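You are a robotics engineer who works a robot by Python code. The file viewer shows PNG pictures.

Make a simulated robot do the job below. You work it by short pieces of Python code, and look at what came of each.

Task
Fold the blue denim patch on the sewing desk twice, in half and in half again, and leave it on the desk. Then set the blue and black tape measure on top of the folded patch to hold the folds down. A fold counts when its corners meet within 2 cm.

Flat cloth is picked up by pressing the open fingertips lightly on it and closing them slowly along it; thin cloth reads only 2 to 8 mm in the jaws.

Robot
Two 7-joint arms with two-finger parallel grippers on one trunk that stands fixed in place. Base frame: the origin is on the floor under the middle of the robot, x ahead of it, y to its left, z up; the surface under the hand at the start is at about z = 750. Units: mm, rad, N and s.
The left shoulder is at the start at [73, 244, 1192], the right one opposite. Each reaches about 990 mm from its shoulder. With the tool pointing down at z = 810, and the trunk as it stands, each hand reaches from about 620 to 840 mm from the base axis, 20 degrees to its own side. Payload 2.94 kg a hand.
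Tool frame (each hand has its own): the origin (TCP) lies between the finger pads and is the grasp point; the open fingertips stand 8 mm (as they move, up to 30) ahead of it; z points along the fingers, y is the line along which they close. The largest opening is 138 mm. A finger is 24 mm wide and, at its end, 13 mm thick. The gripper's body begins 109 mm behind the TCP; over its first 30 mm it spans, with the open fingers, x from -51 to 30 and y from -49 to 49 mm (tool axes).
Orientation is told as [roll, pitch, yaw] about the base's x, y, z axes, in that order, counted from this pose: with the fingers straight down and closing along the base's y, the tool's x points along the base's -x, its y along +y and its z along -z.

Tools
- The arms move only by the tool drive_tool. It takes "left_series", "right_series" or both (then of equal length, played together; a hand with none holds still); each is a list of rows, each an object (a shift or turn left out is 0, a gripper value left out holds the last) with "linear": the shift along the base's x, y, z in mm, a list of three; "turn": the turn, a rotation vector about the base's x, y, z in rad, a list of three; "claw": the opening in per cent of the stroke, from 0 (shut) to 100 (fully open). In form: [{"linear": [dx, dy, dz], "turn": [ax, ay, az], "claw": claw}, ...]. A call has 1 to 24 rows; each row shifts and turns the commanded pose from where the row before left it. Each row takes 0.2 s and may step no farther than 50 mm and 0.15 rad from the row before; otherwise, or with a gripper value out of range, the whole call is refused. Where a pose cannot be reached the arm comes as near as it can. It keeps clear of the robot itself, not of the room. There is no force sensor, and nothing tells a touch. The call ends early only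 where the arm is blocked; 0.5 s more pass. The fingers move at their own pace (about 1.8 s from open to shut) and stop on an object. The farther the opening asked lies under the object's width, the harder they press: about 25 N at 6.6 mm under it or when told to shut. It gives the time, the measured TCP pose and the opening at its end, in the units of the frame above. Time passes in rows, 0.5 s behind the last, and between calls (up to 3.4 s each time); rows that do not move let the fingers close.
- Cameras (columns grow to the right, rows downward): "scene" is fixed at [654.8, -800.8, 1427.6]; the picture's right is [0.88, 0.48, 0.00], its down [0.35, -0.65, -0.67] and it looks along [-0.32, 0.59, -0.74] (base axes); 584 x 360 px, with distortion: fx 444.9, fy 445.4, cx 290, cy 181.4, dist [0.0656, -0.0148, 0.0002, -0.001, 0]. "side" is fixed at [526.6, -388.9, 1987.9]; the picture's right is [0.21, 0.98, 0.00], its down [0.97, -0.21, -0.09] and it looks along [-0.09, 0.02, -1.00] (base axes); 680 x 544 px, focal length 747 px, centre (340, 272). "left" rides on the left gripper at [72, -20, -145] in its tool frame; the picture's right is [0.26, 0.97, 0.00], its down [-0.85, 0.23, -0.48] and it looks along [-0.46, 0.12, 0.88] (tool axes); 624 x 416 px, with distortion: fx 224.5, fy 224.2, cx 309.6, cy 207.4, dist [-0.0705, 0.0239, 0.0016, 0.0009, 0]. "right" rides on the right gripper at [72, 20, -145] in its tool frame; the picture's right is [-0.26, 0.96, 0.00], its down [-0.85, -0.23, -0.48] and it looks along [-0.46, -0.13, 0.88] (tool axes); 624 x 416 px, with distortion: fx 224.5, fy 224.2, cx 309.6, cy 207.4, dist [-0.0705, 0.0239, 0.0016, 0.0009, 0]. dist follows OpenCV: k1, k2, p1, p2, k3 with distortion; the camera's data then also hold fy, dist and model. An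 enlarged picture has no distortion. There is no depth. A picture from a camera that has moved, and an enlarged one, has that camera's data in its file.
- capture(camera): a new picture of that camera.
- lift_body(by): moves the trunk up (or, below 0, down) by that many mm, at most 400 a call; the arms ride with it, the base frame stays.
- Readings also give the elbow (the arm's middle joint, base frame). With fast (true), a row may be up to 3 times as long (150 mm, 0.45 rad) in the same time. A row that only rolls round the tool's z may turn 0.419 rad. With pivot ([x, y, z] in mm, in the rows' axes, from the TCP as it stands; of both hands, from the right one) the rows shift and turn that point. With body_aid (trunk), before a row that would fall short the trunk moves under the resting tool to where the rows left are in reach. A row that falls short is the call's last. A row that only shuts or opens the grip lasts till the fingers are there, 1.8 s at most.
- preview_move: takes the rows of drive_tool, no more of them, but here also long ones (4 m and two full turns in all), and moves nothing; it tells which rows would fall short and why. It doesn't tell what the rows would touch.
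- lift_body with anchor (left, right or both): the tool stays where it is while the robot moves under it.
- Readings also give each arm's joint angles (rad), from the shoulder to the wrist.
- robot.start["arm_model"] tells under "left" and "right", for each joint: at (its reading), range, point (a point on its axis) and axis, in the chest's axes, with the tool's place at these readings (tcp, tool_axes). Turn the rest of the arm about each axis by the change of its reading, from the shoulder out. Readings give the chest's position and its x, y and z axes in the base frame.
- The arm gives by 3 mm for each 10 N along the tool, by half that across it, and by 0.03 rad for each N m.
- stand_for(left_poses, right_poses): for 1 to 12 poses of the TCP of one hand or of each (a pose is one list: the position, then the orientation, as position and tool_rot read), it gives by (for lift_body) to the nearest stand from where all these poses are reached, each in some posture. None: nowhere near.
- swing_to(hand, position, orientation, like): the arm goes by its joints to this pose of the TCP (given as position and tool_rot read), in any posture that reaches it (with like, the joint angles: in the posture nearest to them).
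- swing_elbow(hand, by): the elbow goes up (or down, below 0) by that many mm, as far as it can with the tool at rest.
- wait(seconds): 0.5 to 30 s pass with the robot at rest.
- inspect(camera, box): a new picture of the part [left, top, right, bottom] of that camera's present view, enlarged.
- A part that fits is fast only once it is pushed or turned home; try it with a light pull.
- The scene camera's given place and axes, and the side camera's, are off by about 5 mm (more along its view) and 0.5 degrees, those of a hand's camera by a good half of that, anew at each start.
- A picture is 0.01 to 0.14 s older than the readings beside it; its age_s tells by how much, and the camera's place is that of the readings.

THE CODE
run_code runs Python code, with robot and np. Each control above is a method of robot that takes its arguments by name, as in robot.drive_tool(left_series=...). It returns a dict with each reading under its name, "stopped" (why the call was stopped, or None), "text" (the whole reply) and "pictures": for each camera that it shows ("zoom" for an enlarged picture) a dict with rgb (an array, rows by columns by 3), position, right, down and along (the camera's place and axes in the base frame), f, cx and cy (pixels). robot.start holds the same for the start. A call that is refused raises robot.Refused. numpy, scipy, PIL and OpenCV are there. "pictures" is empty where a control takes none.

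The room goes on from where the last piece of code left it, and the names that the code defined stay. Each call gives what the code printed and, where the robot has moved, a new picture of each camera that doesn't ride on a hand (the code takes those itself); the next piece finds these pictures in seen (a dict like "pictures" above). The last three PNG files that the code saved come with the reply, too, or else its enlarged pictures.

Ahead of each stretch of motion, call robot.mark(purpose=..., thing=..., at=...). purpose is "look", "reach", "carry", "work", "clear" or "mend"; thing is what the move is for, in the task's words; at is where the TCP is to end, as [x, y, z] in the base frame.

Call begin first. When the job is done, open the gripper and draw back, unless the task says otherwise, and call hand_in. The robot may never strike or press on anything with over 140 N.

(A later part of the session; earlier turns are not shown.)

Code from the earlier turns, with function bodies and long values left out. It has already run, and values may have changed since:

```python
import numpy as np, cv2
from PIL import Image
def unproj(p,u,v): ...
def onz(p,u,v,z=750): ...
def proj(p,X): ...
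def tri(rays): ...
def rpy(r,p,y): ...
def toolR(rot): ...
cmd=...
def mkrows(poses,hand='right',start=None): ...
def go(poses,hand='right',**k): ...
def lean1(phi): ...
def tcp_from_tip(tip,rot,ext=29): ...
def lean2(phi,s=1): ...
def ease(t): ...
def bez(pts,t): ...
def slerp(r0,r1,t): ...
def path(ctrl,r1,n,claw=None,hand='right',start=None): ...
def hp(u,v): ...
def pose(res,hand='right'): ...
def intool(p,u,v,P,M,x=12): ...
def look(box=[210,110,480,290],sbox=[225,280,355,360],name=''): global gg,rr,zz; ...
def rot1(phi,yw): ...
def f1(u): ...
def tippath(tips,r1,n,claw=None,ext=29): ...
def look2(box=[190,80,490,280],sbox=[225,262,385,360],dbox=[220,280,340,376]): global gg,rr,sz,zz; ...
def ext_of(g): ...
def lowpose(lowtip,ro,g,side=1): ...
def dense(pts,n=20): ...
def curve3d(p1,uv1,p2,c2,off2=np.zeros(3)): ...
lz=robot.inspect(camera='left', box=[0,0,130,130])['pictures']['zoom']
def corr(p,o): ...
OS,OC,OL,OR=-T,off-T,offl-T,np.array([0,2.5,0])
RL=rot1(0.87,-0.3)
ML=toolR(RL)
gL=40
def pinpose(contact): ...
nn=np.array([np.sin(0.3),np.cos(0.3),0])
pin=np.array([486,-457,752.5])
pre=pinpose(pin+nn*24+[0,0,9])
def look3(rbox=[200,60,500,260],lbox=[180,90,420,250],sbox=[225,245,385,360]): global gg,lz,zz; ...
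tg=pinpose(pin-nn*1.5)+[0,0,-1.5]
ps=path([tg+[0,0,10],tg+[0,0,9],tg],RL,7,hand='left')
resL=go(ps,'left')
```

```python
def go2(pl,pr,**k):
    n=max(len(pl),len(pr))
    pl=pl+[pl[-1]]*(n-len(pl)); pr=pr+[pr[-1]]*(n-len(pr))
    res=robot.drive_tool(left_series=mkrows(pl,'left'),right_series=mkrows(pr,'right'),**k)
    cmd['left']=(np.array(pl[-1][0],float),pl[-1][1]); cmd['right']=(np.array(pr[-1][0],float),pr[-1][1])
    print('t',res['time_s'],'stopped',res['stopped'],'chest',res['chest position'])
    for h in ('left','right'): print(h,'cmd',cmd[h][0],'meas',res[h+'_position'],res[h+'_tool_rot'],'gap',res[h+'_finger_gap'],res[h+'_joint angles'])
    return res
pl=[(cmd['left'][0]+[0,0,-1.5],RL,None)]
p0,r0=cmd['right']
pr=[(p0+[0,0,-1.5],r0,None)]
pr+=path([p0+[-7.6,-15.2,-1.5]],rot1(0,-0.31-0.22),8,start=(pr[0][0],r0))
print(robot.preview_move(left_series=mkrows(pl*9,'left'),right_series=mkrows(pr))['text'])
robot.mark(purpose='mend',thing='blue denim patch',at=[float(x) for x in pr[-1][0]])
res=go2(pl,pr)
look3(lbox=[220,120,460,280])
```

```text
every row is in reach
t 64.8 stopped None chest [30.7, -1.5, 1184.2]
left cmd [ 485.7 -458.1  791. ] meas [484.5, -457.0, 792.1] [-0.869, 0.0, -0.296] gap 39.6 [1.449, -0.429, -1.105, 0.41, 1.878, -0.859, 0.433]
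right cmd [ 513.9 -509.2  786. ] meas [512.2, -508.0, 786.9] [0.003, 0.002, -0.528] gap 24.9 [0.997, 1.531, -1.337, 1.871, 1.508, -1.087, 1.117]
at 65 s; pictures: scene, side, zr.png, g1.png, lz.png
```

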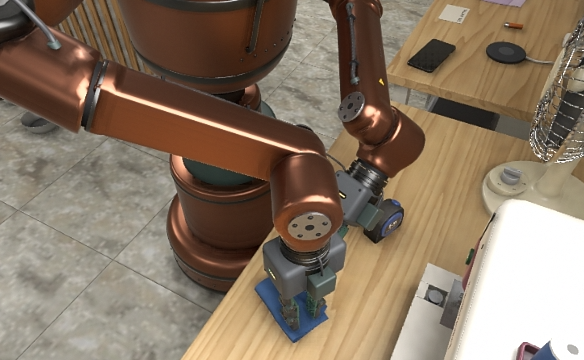

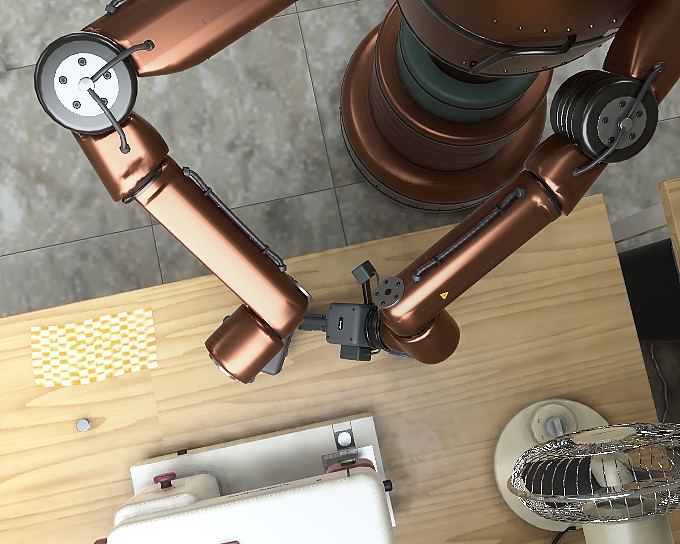

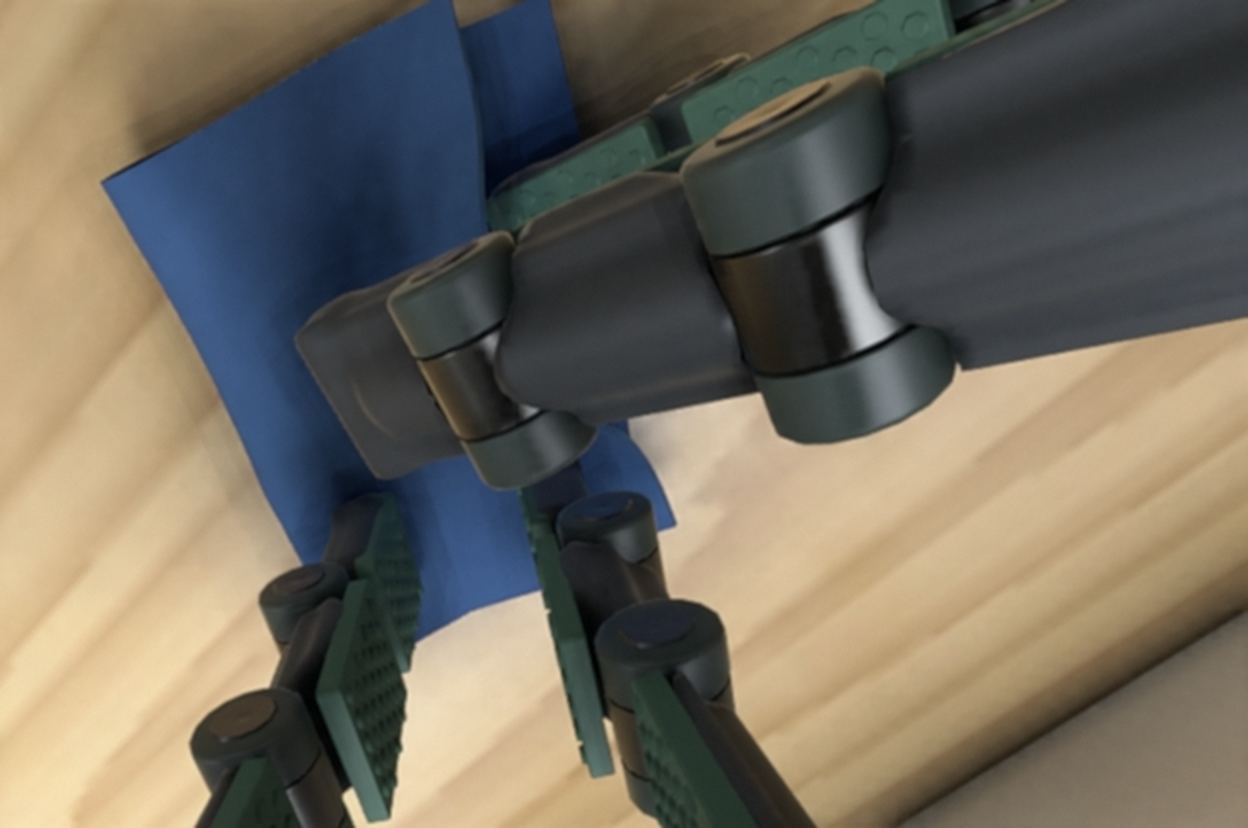

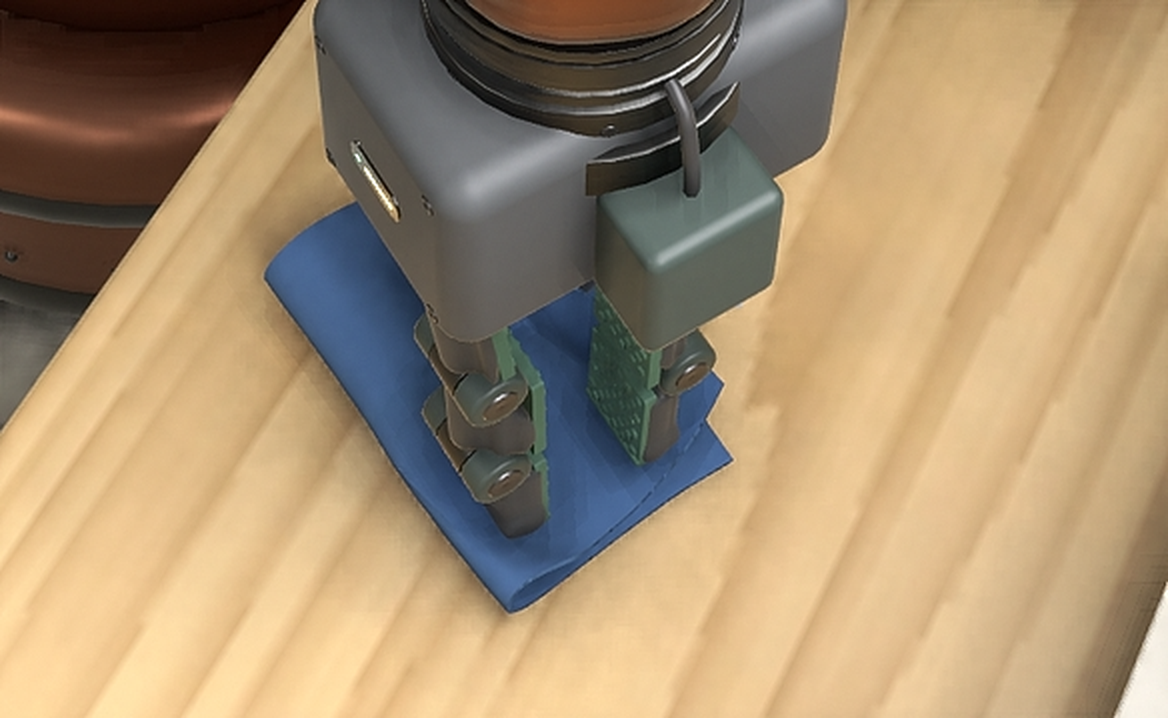

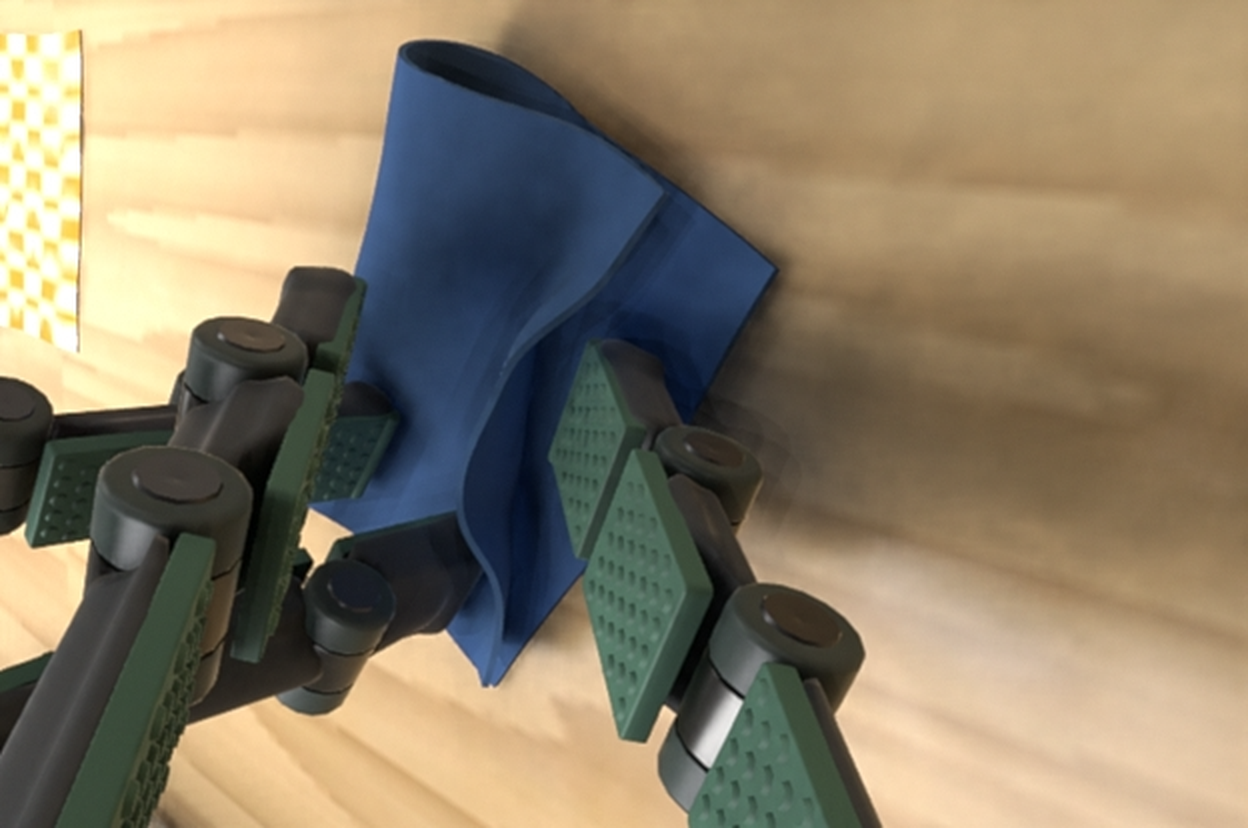

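```python
zf=robot.inspect(camera='right', box=[180,20,420,260])['pictures']['zoom']
Image.fromarray(zf['rgb']).resize((1248,828),Image.LANCZOS).save('zf.png')
g2=corr(gg,OC); r2=corr(zz,OR)
Cs=onz(g2,*hp(732,461),752); Cl=onz(lz,*hp(492,685),752); Bl=onz(lz,*hp(778,269),752)
print('C',Cs,Cl,'B',Bl)
print('D',tri([unproj(g2,*hp(724,383)),unproj(r2,*hp(676,524))]),tri([unproj(g2,*hp(724,383)),unproj(lz,*hp(484,685))]))
print('foldD',onz(g2,*hp(512,612),756),'foldA',onz(g2,*hp(265,275),758),onz(r2,*hp(102,182),764))
print('A',onz(lz,*hp(663,192),760))
```

```text
C [ 547.1 -487.8  752. ] [ 549.  -485.2  752. ] B [ 459.2 -433.8  752. ]
D (array([ 539.4, -475.9,  767.3]), [np.float64(1.2496836736474974), np.float64(1.249683673647532)]) (array([ 539.4, -475.1,  765.1]), [np.float64(1.326256609520529), np.float64(1.32625660952043)])
foldD [ 517.2 -550.2  756. ] foldA [ 417.7 -502.2  758. ] [ 421.9 -504.6  764. ]
A [ 449.5 -450.4  760. ]
at 65 s; pictures: zf.png
```

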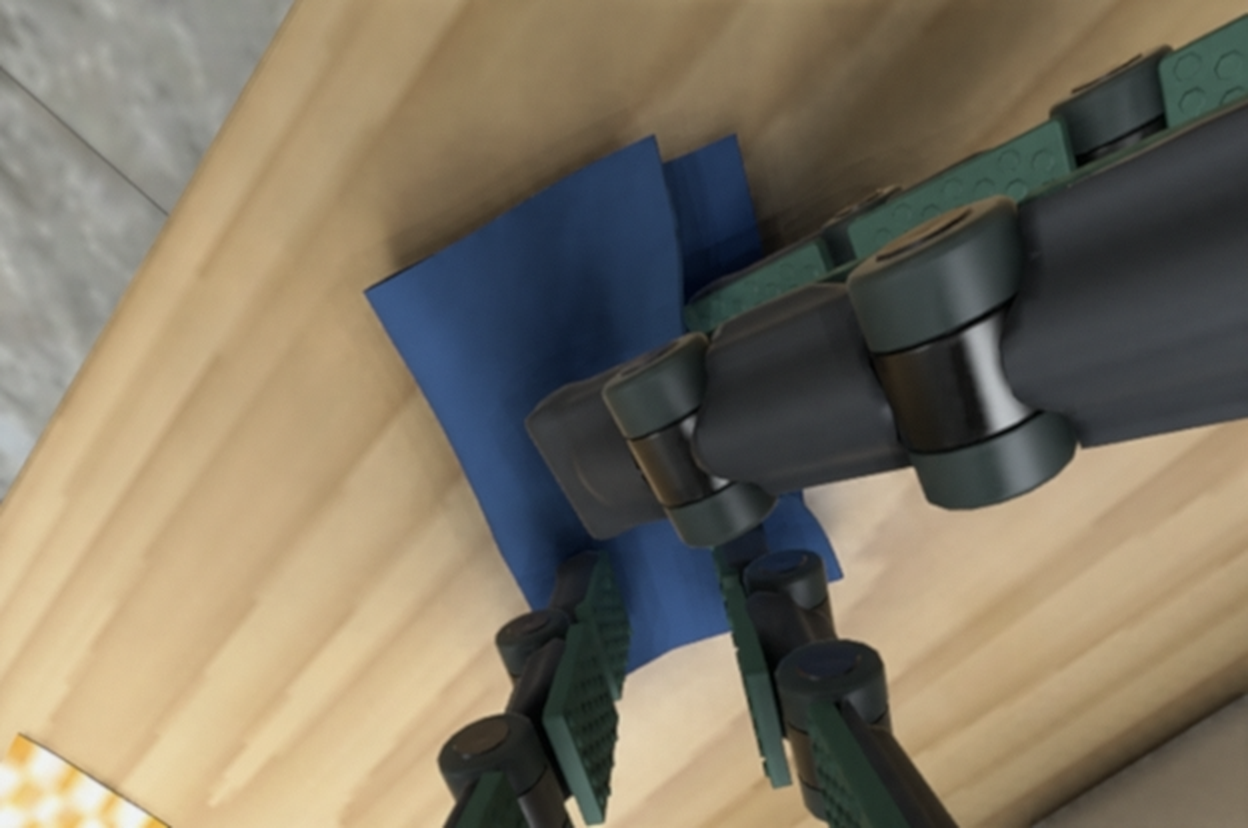

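```python
print('A',tri([unproj(corr(zf,OR),*hp(654,135)),unproj(lz,*hp(663,192))]),'B',onz(corr(zf,OR),*hp(735,135),752))
p0,r0=cmd['right']
pr=path([p0+[0,0,-5]],r0,3)
pr+=path([p0+[-4.2,-1.2,-5]],rot1(0,-0.53-0.26),8,start=(pr[-1][0],r0))
print(robot.preview_move(right_series=mkrows(pr))['text'])
robot.mark(purpose='mend',thing='blue denim patch',at=[float(x) for x in pr[-1][0]])
res=go(pr)
look3(rbox=[180,20,420,260],lbox=[220,120,460,280])
```

```text
A (array([ 447.8, -444. ,  768.7]), [np.float64(1.482287460571635), np.float64(1.482287460571642)]) B [ 456.6 -431.4  752. ]
every row is in reach
t 67.3 stopped None cmd [ 509.7 -510.4  781. ] meas [509.1, -508.7, 782.6] [0.004, 0.002, -0.787] gap 24.9 joints [0.976, 1.532, -1.328, 1.874, 1.499, -1.08, 1.375] chest [30.6, -1.4, 1184.2]
at 67 s; pictures: scene, side, zr.png, g1.png, lz.png
```

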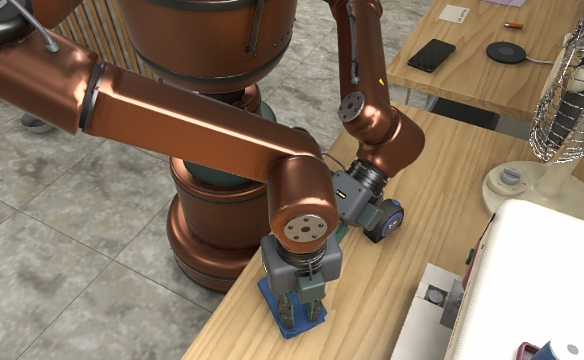

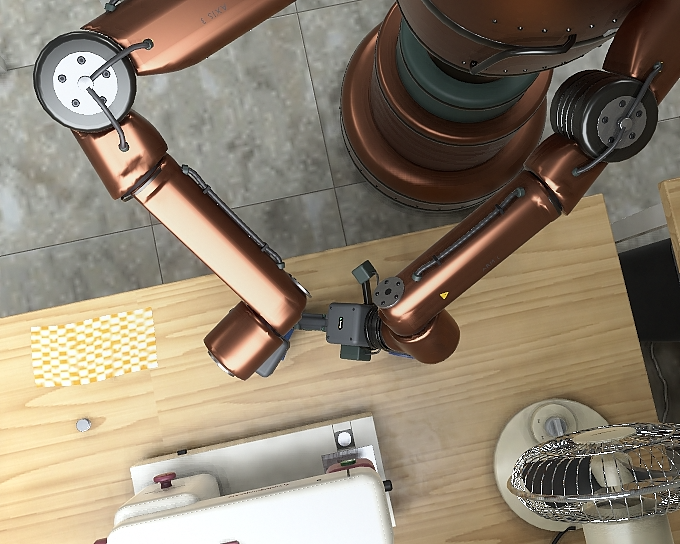

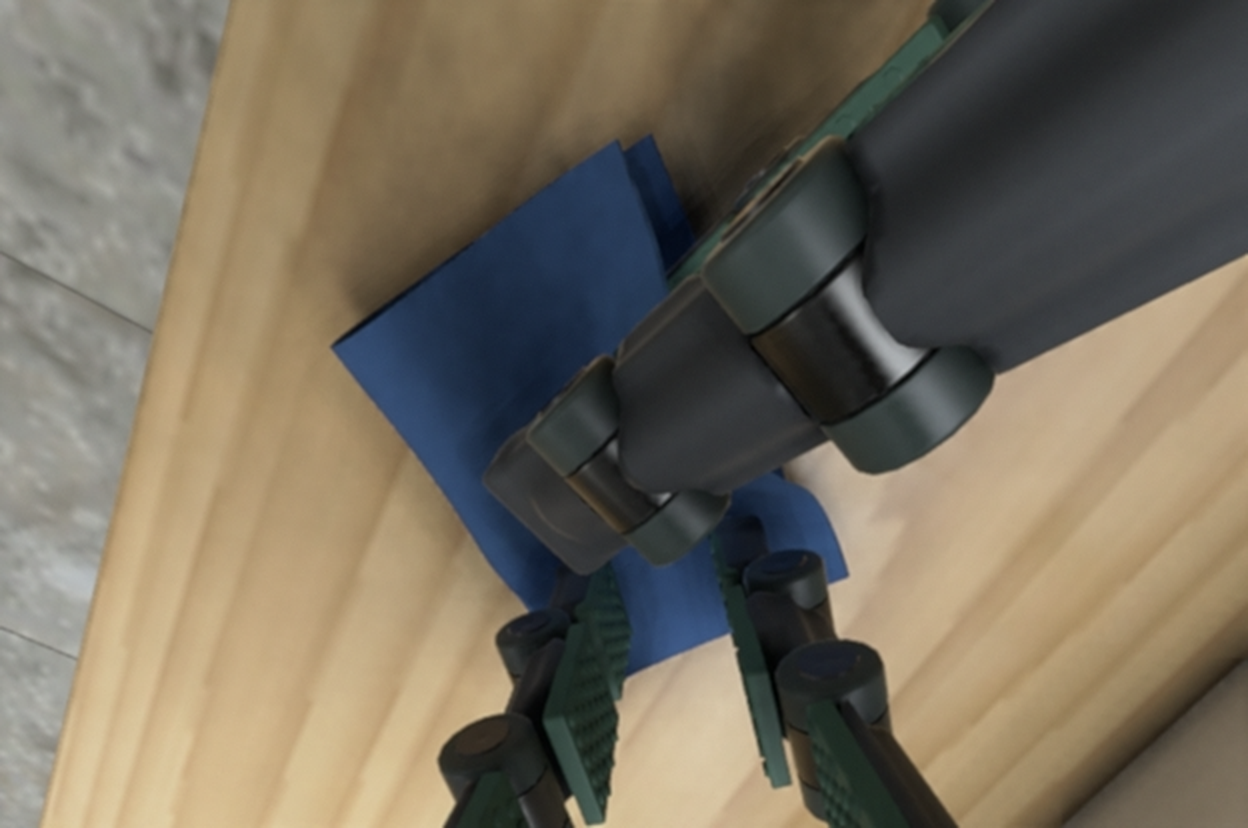

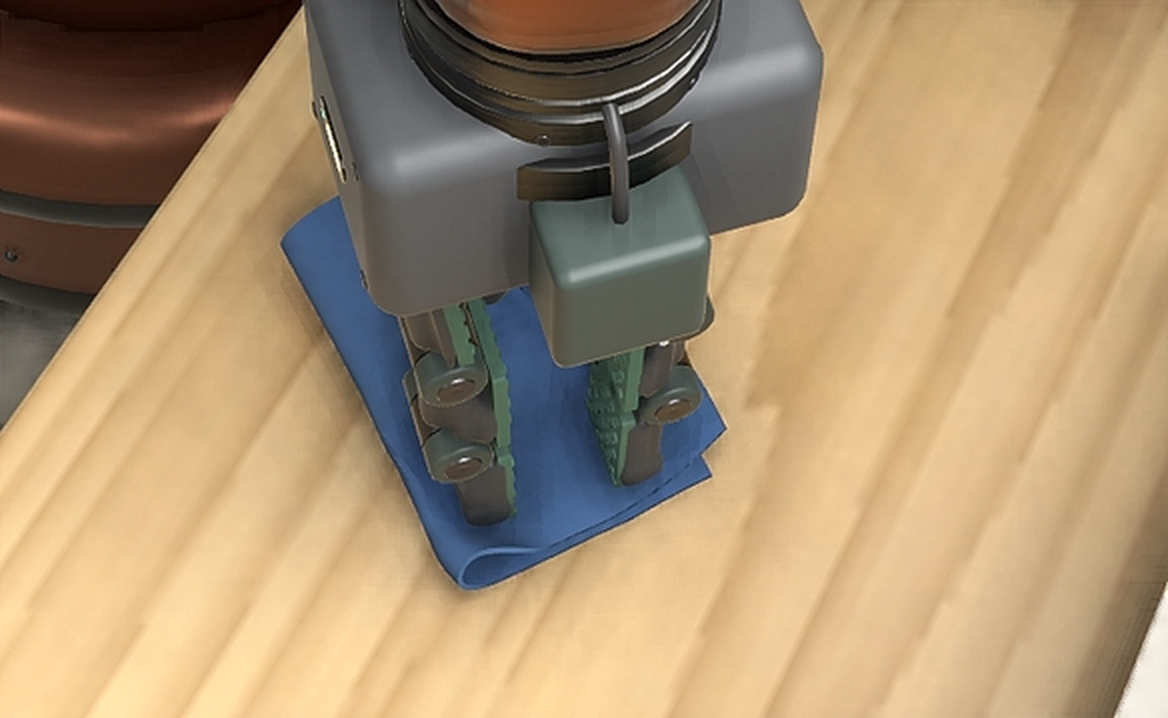

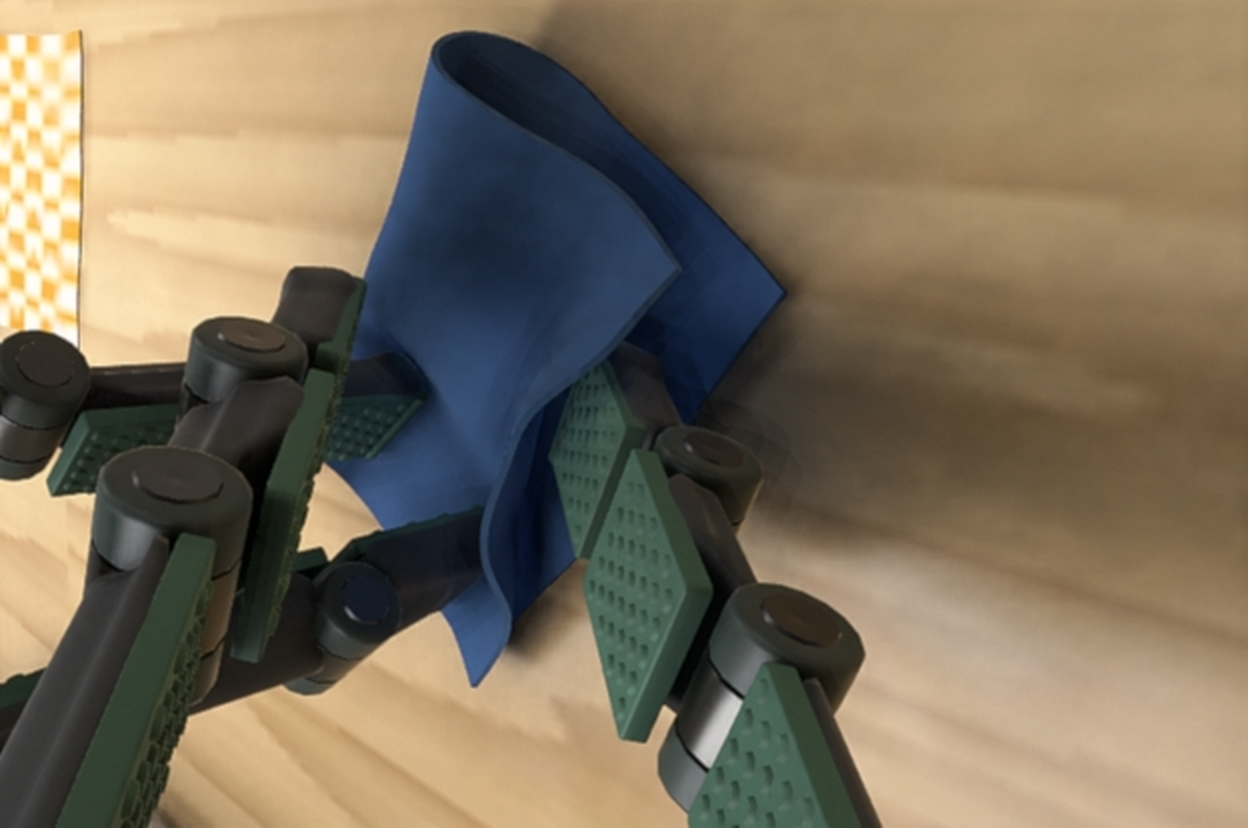

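```python
g2=corr(gg,OC); r2=corr(zz,OR)
Br=onz(r2,*hp(652,135),752); Bl=onz(lz,*hp(785,292),752); l2=corr(lz,Bl-Br)
print('B',Br,Bl,'C',onz(g2,*hp(711,476),752))
print('A',tri([unproj(r2,*hp(617,140)),unproj(l2,*hp(680,269))]))
print('D',tri([unproj(g2,*hp(726,430)),unproj(r2,*hp(848,575))]),tri([unproj(g2,*hp(726,430)),unproj(l2,*hp(476,686))]))
print('foldD',onz(g2,*hp(467,589),756),'foldA',onz(g2,*hp(281,245),758),onz(r2,*hp(331,348),764))
curve3d(l2,[(440,45),(445,80),(500,115),(570,152),(630,195),(680,269)],r2,[(331,348),(400,296),(470,246),(550,188),(617,140)])
```

```text
B [ 461.4 -429.9  752. ] [ 462.2 -432.   752. ] C [ 544.1 -493.9  752. ]
A (array([ 457.9, -435.4,  771. ]), [np.float64(0.3932950523721456), np.float64(0.3932950523720506)])
D (array([ 545. , -484.9,  763. ]), [np.float64(1.5870569447567167), np.float64(1.5870569447568161)]) (array([ 544.5, -482.6,  757.7]), [np.float64(1.7576251920129269), np.float64(1.757625192012978)])
foldD [ 504.9 -550.4  756. ] foldA [ 416.8 -492.6  758. ] [ 422.2 -495.7  764. ]
(440, 45) [ 428.4 -486.8  773. ] 0.0
(445, 80) [ 434.3 -477.9  779.3] 0.0
(500, 115) [ 439.  -468.6  775.8] 0.0
(570, 152) [ 443.8 -458.8  769.9] 0.1
(630, 195) [ 449.3 -448.7  767.2] 0.1
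(680, 269) [ 457.9 -435.4  771. ] 0.4
at 67 s; pictures: none, as the robot has not moved
```

```python
p0,r0=cmd['right']
pr=path([p0+[0.5,-2.5,0]],rot1(0,-0.79-0.17),5)
l0=cmd['left'][0]
pl=[(l0,RL,None)]*5+path([l0+[0,0,8],l0+[12,40,8],l0+[12,70,30],[492,-335,865]],RL,11,hand='left')
print(robot.preview_move(left_series=mkrows(pl,'left'),right_series=mkrows(pr+[pr[-1]]*11))['text'])
robot.mark(purpose='mend',thing='blue denim patch',at=[float(x) for x in pr[-1][0]])
res=go2(pl,pr)
look3(rbox=[180,20,420,260],lbox=[220,110,400,230])
```

```text
every row is in reach
t 71.0 stopped None chest [30.6, -1.5, 1186.6]
left cmd [ 492. -335.  865.] meas [491.8, -333.0, 865.6] [-0.873, -0.006, -0.294] gap 39.8 [1.415, 0.187, -1.349, 1.408, 1.77, -0.682, 0.965]
right cmd [ 510.2 -512.9  781. ] meas [508.0, -510.4, 782.2] [0.001, 0.003, -0.961] gap 24.9 [0.967, 1.527, -1.319, 1.866, 1.499, -1.082, 1.545]
at 71 s; pictures: scene, side, zr.png, g1.png, lz.png
```

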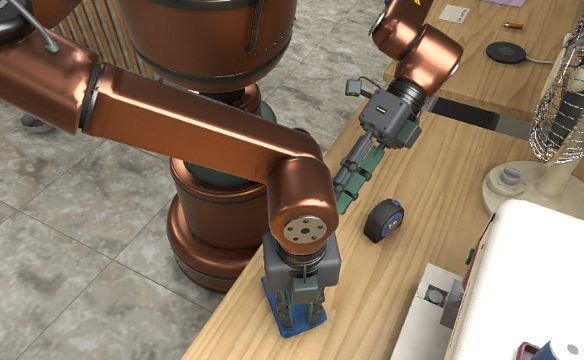

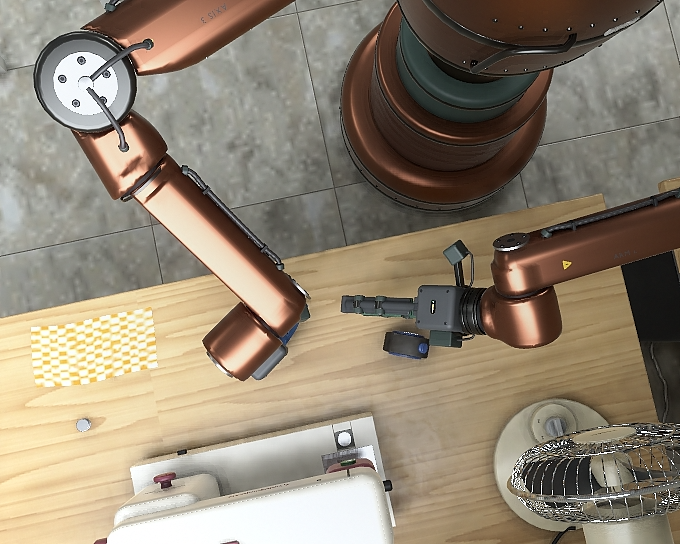

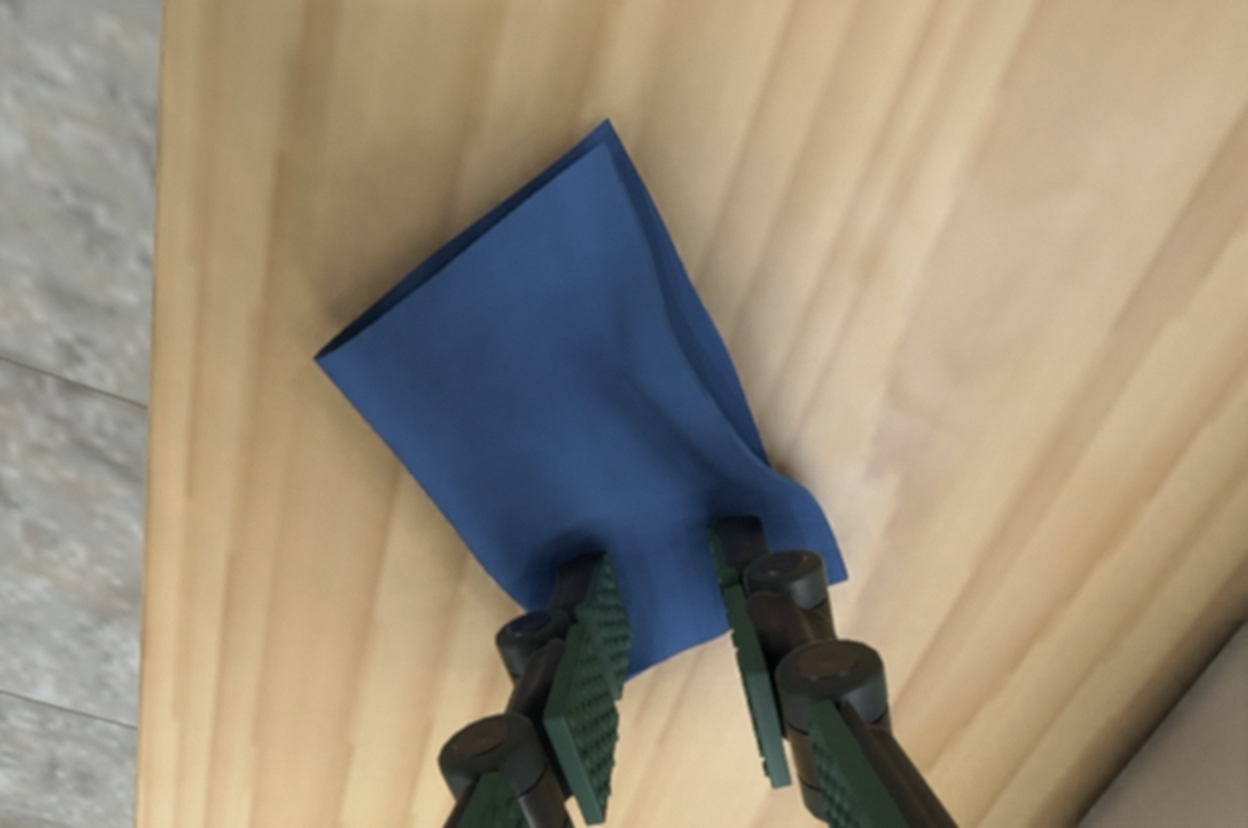

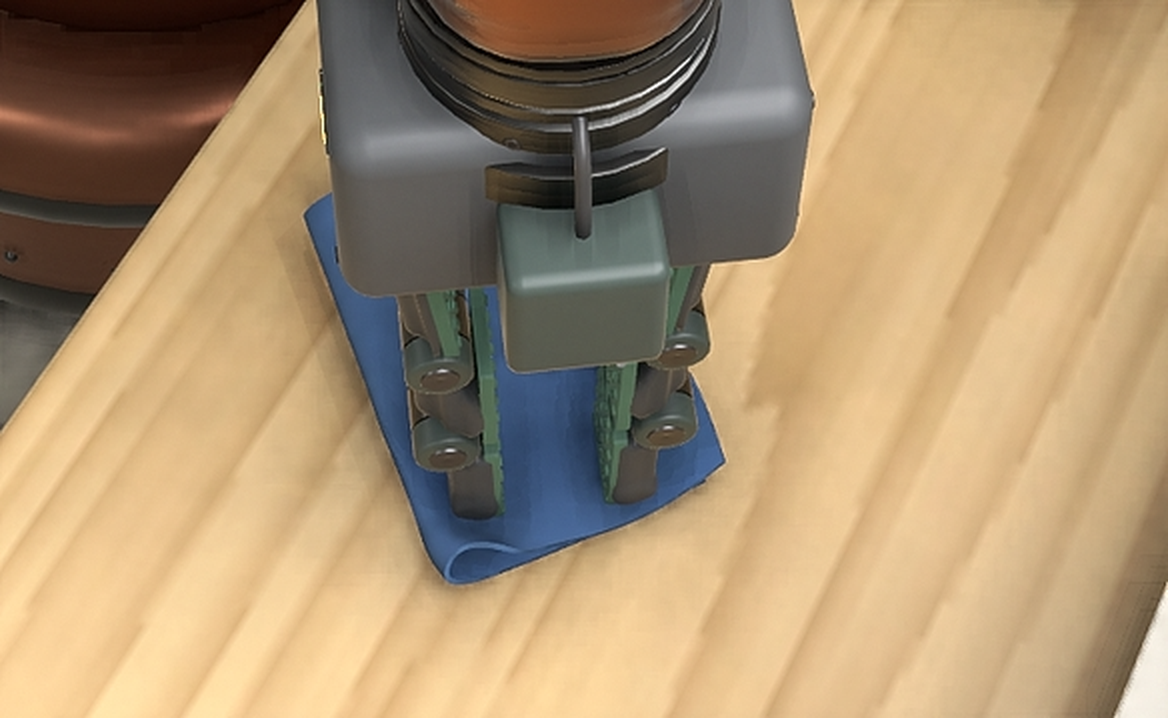

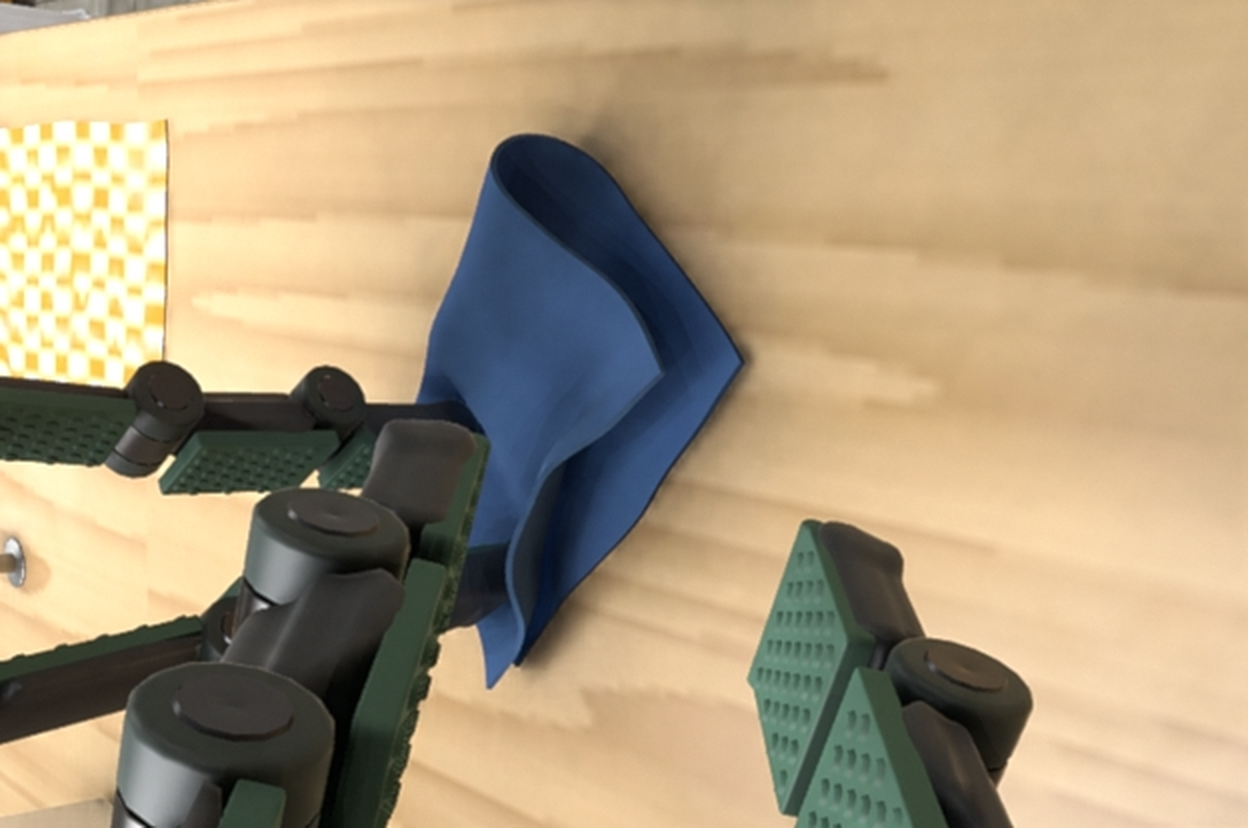

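```python
g2=corr(gg,OC); r2=corr(zz,OR)
Br=onz(r2,*hp(608,119),752); Bl=onz(lz,*hp(743,360),752); l2=corr(lz,Bl-Br)
print('B',Br,Bl,'C',onz(g2,*hp(706,481),752),onz(l2,*hp(517,665),752))
print('A',tri([unproj(r2,*hp(604,141)),unproj(l2,*hp(662,372))]))
print('D',tri([unproj(g2,*hp(725,461)),unproj(r2,*hp(846,580))]),tri([unproj(g2,*hp(725,461)),unproj(l2,*hp(489,688))]))
print('foldD',onz(g2,*hp(452,585),756),'foldA',onz(g2,*hp(304,215),758),onz(r2,*hp(314,358),764))
# finger kinematics from earlier hand camera pictures (pad tip corners)
def camtool(u,v,box,W=1248,H=828):
    # zoom pixel (doubled) -> ray in tool frame, using the zoom's intrinsics for the same box
    z=robot.inspect(camera='right',box=box)['pictures']['zoom']
    return z
P,M=pose(res)
def tip_from(box,uvs):
    z=robot.inspect(camera='right',box=box)['pictures']['zoom']
    z=dict(z); z['position']=P+M@np.array([72,20,-145.])
    return [intool(z,*hp(*uv),P,M,12) for uv in uvs]
print('g33',tip_from([210,110,480,290],[(364,321),(545,277)]))
print('g3',tip_from([210,110,480,290],[(441,324),(467,302)]))
print('g43.6',tip_from([190,80,490,280],[(388,421),(606,365)]))
print('g25',tip_from([160,60,460,260],[(562,495),(682,465)]))
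rf=robot.capture(camera='right')['pictures']['right']; rf=dict(rf); rf['position']=P+M@np.array([72,20,-145.])
print('g138',[intool(rf,*hp(*uv),P,M,12) for uv in [(442,411),(812,320)]])
```

```text
B [ 467.1 -424.9  752. ] [ 469.  -427.5  752. ] C [ 543.6 -495.7  752. ] [ 545.7 -490.3  752. ]
A (array([ 469.5, -430. ,  769. ]), [np.float64(0.4137390458790956), np.float64(0.41373904587909777)])
D (array([ 548.4, -493.7,  764.9]), [np.float64(1.2479480712818418), np.float64(1.2479480712818731)]) (array([ 548.6, -491.5,  759.8]), [np.float64(2.017746955252967), np.float64(2.0177469552531946)])
foldD [ 501.2 -551.3  756. ] foldA [ 417.5 -481.9  758. ] [ 423.  -485.6  764. ]
g33 [array([ 12. , -15. ,  30.5]), array([12. , 19.8, 28.7])]
g3 [array([12. ,  0.3, 18.5]), array([12. ,  5.1, 26.2])]
g43.6 [array([ 12. , -20.4,  30.7]), array([12. , 26.6, 30.2])]
g25 [array([ 12., -10.,  29.]), array([12. , 15.6, 28.3])]
g138 [array([ 12. , -69. ,   9.2]), array([12. , 72.8,  6.4])]
at 71 s; pictures: 119_zoom.png, 120_zoom.png, 121_zoom.png
```

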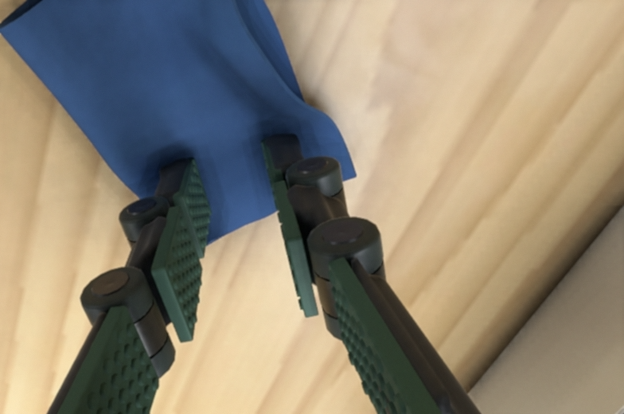

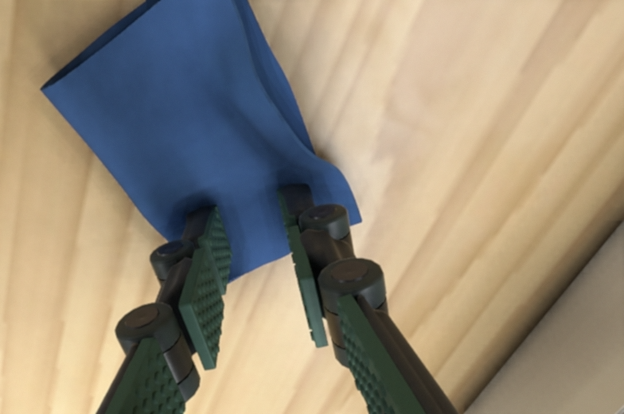

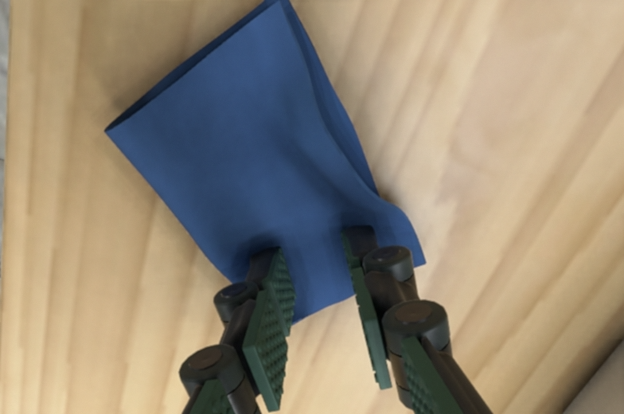

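```python
def ext_of(g): return 30-60*(1-np.sqrt(1-((g/2-22.6)/60)**2))
p0,r0=cmd['right']; n=20; y0,y1=-0.96,0.855
tgt=np.array([484.5,-490,812.])
ps=[]
for i in range(n):
    t=(i+1)/n
    e=ease(np.clip((i+1-2)/(n-2),0,1)); er=0.5*e+0.5*np.clip((i+1-2)/(n-2),0,1)
    z=781+45*ease(min(1,(i+1)/6))-14*ease(np.clip((i+1-12)/8,0,1))
    xy=p0[:2]+(tgt[:2]-p0[:2])*e
    ps.append((np.array([*xy,z]),rot1(0,y0+(y1-y0)*er),None if i<8 else 122/1.382))
print(max(np.linalg.norm(r_['turn']) for r_ in mkrows(ps)))
print(robot.preview_move(right_series=mkrows(ps))['text'])
robot.mark(purpose='reach',thing='blue denim patch',at=[484.5,-490,767])
res=go(ps)
look3(rbox=[160,70,470,280],lbox=[220,110,400,230])
```

```text
0.1292095272830365
every row is in reach
t 75.5 stopped None cmd [ 484.5 -490.   812. ] meas [483.5, -486.7, 813.2] [0.003, -0.002, 0.848] gap 121.8 joints [0.99, 1.604, -1.319, 2.014, 1.494, -1.101, -0.183] chest [29.0, -0.5, 1187.5]
at 75 s; pictures: scene, side, zr.png, g1.png, lz.png
```

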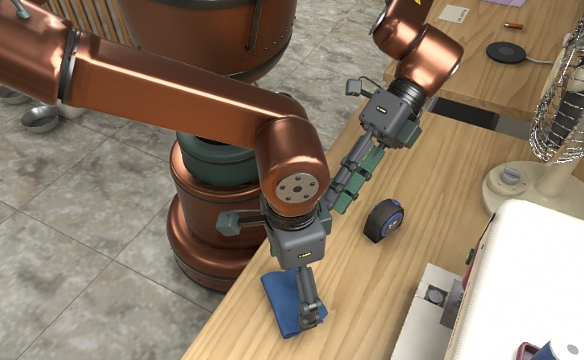

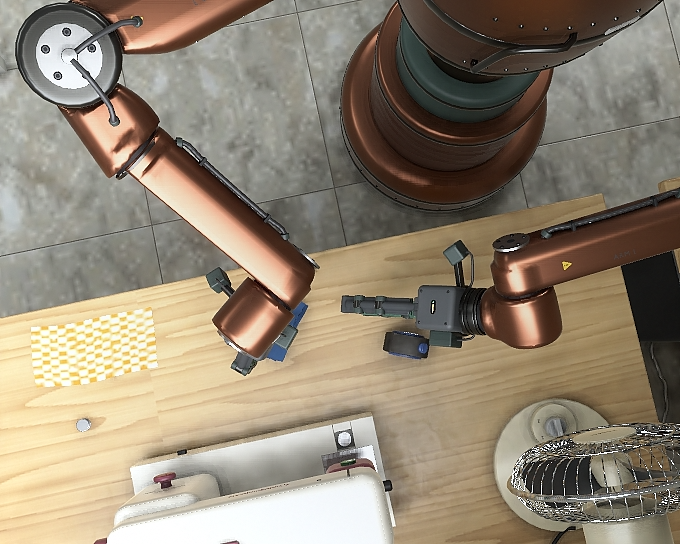

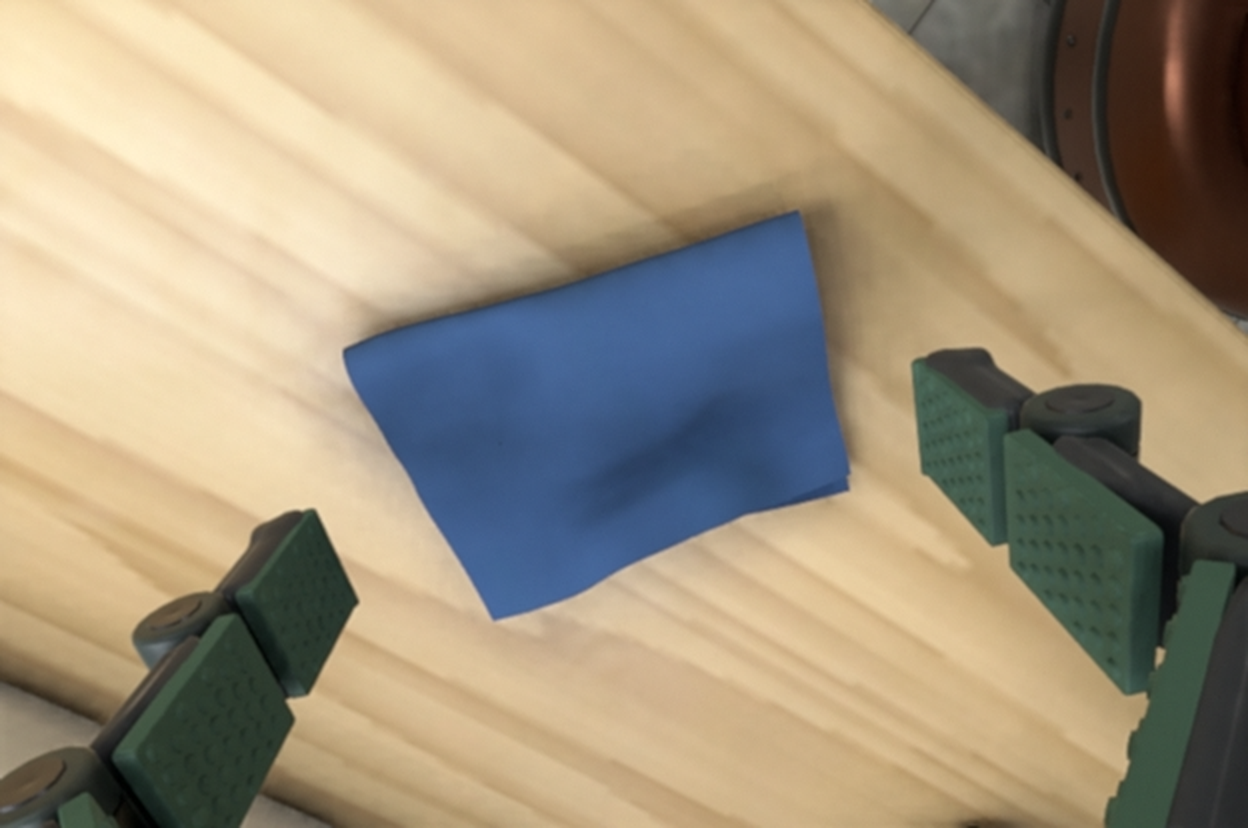

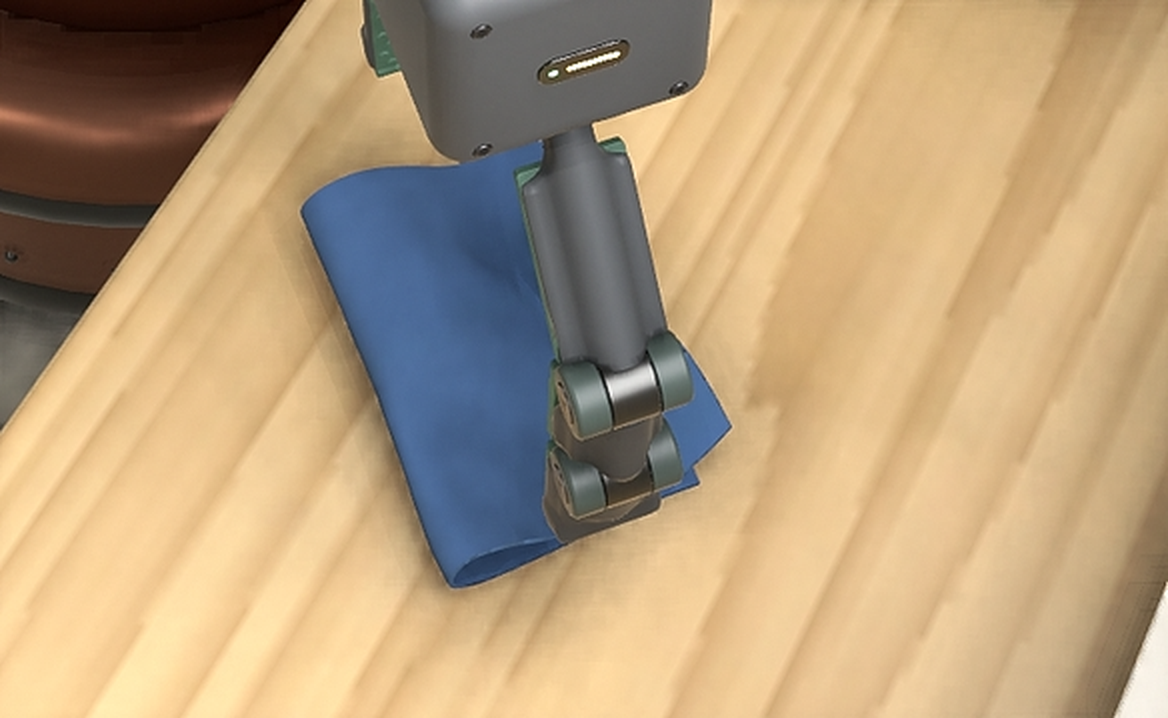

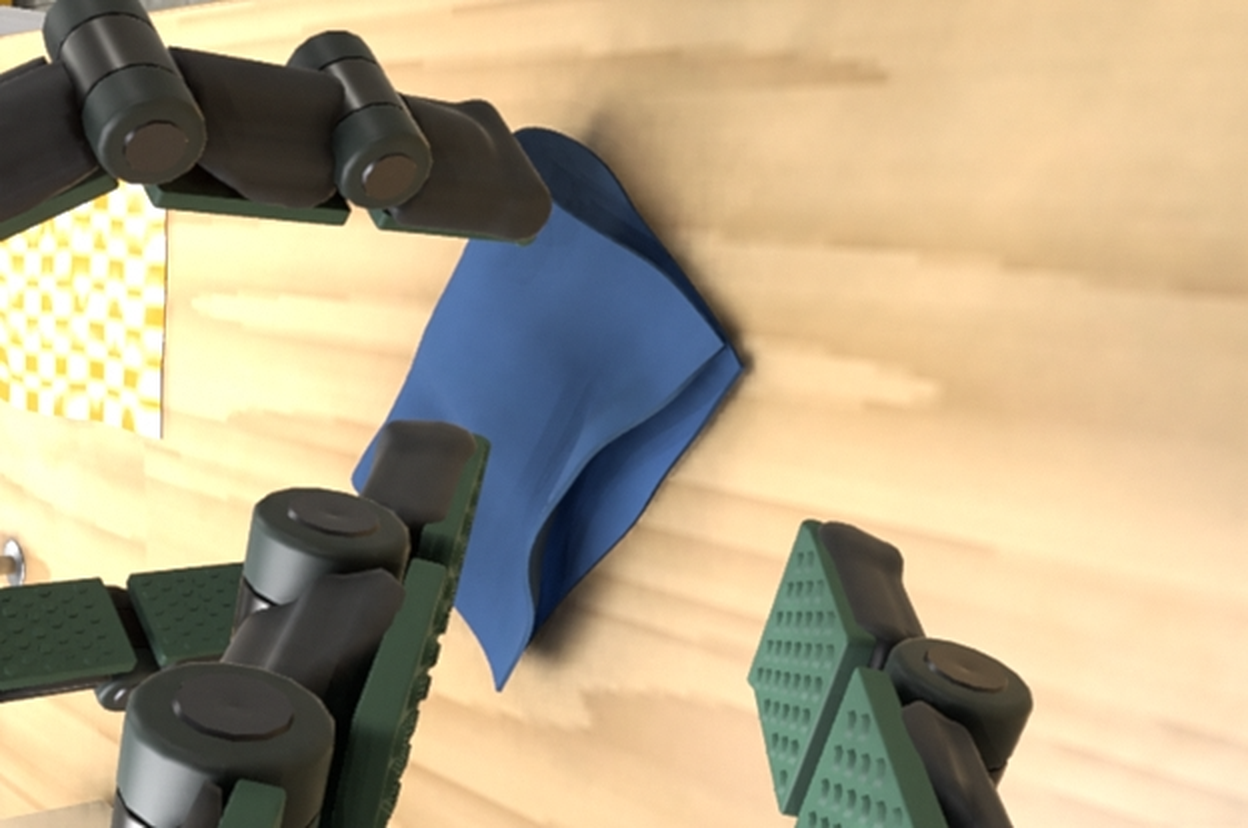

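```python
P,M=pose(res)
def rc(p): return corr(p,toolR(cmd['right'][1])[:,1]*2.2)
g2=corr(gg,OC); r2=rc(zz)
Br=onz(r2,*hp(849,490),752); Bl=onz(lz,*hp(745,368),752); l2=corr(lz,Bl-Br)
Cc=onz(g2,*hp(698,485),752)
A_=tri([unproj(r2,*hp(849,474)),unproj(l2,*hp(725,345))]); D_=tri([unproj(g2,*hp(732,427)),unproj(r2,*hp(494,620)),unproj(l2,*hp(499,690))])
print('B',Br,Bl,'C',Cc,'A',A_,'D',D_)
fD=tri([unproj(g2,*hp(452,586)),unproj(r2,*hp(344,352))]); fA=tri([unproj(g2,*hp(302,208)),unproj(r2,*hp(798,211))])
print(fD,fA)
P=zz['position']-M@np.array([72,20,-145.]); print('TCP',P)
def ht(X): 
    d=np.array(X)-P; return np.array([d@M[:,0],d@M[:,1],X[2]])
for k,X in [('A',A_[0]),('B',Br),('C',Cc),('D',D_[0]),('fA',fA[0]),('fD',fD[0])]: print(k,ht(X))
for uv,z in [((812,270),773),((826,350),768),((833,415),761)]: print('A edge',ht(onz(r2,*hp(*uv),z)))
for uv,z in [((365,405),767),((405,468),763),((450,540),760)]: print('D edge',ht(onz(r2,*hp(*uv),z)))
r3=dict(zz); print([intool(r3,*hp(*uv),P,M,x) for uv,x in [((315,510),12),((358,602),-12),((912,362),12),((920,472),-12)]],ext_of(122))
```

```text
B [ 464.4 -424.6  752. ] [ 470.2 -426.6  752. ] C [ 542.3 -497.7  752. ] A (array([ 460.4, -428.7,  753.9]), [np.float64(0.07997634580189379), np.float64(0.0799763458018284)]) D (array([ 545. , -484.9,  762.4]), [np.float64(0.533513452181422), np.float64(0.9394020568762996), np.float64(0.662470509642959)])
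(array([ 501.9, -552.4,  758.5]), [np.float64(0.08529320948968398), np.float64(0.0852932094895351)]) (array([ 418.4, -484.1,  765.4]), [np.float64(0.17097096628076106), np.float64(0.17097096628084194)])
TCP [ 483.4 -489.3  812.5]
A [-30.2  57.1 753.9]
B [-35.8  56.9 752. ]
C [-32.6 -49.9 752. ]
D [-44.  -43.4 762.4]
fA [ 39.1  52.1 765.4]
fD [ 35.1 -55.7 758.5]
A edge [ 28.3  51.8 773. ]
A edge [  8.8  53.2 768. ]
A edge [-10.   53.9 761. ]
D edge [ 23.7 -52.9 767. ]
D edge [  4.9 -51.1 763. ]
D edge [-18.5 -48.3 760. ]
[array([ 12. , -59.5,  17. ]), array([-12. , -59.9,  17.4]), array([12. , 65.6, 15.1]), array([-12. ,  65.2,  15.8])] 16.102494509516514
at 75 s; pictures: none, as the robot has not moved
```

```python
# direction check: turn the hand's x axis toward the side edges' direction
edge_dir=M[:,0]*1.0+M[:,1]*(-0.052)
yw2=np.arctan2(-edge_dir[1],-edge_dir[0]); print('yaw',yw2)
R2_=rot1(0,yw2)
ctr=P+M[:,0]*10+M[:,1]*0.3
cxy=ctr[:2]+(cmd['right'][0]-P)[:2]*0.7
print(ctr,cxy)
def zc(g): return 749.6+ext_of(g)-2.5
ps=path([[*cxy,790],[*cxy,zc(122)]],R2_,6)
robot.mark(purpose='reach',thing='blue denim patch',at=[float(cxy[0]),float(cxy[1]),float(zc(122))])
res=go(ps)
look3(rbox=[160,70,470,280],lbox=[220,110,400,230])
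print(zz['position']-toolR(R2_)@np.array([72,20,-145.]))
```

```text
yaw 0.8999530930915769
[ 476.6 -496.6  812.5] [ 477.3 -497.1]
t 77.1 stopped None cmd [ 477.3 -497.1  763.2] meas [477.2, -494.2, 765.1] [0.002, 0.0, 0.897] gap 121.9 joints [0.918, 1.555, -1.349, 1.967, 1.419, -1.025, -0.223] chest [28.9, -0.8, 1188.0]
[ 477.8 -495.4  765.9]
at 77 s; pictures: scene, side, zr.png, g1.png, lz.png
```

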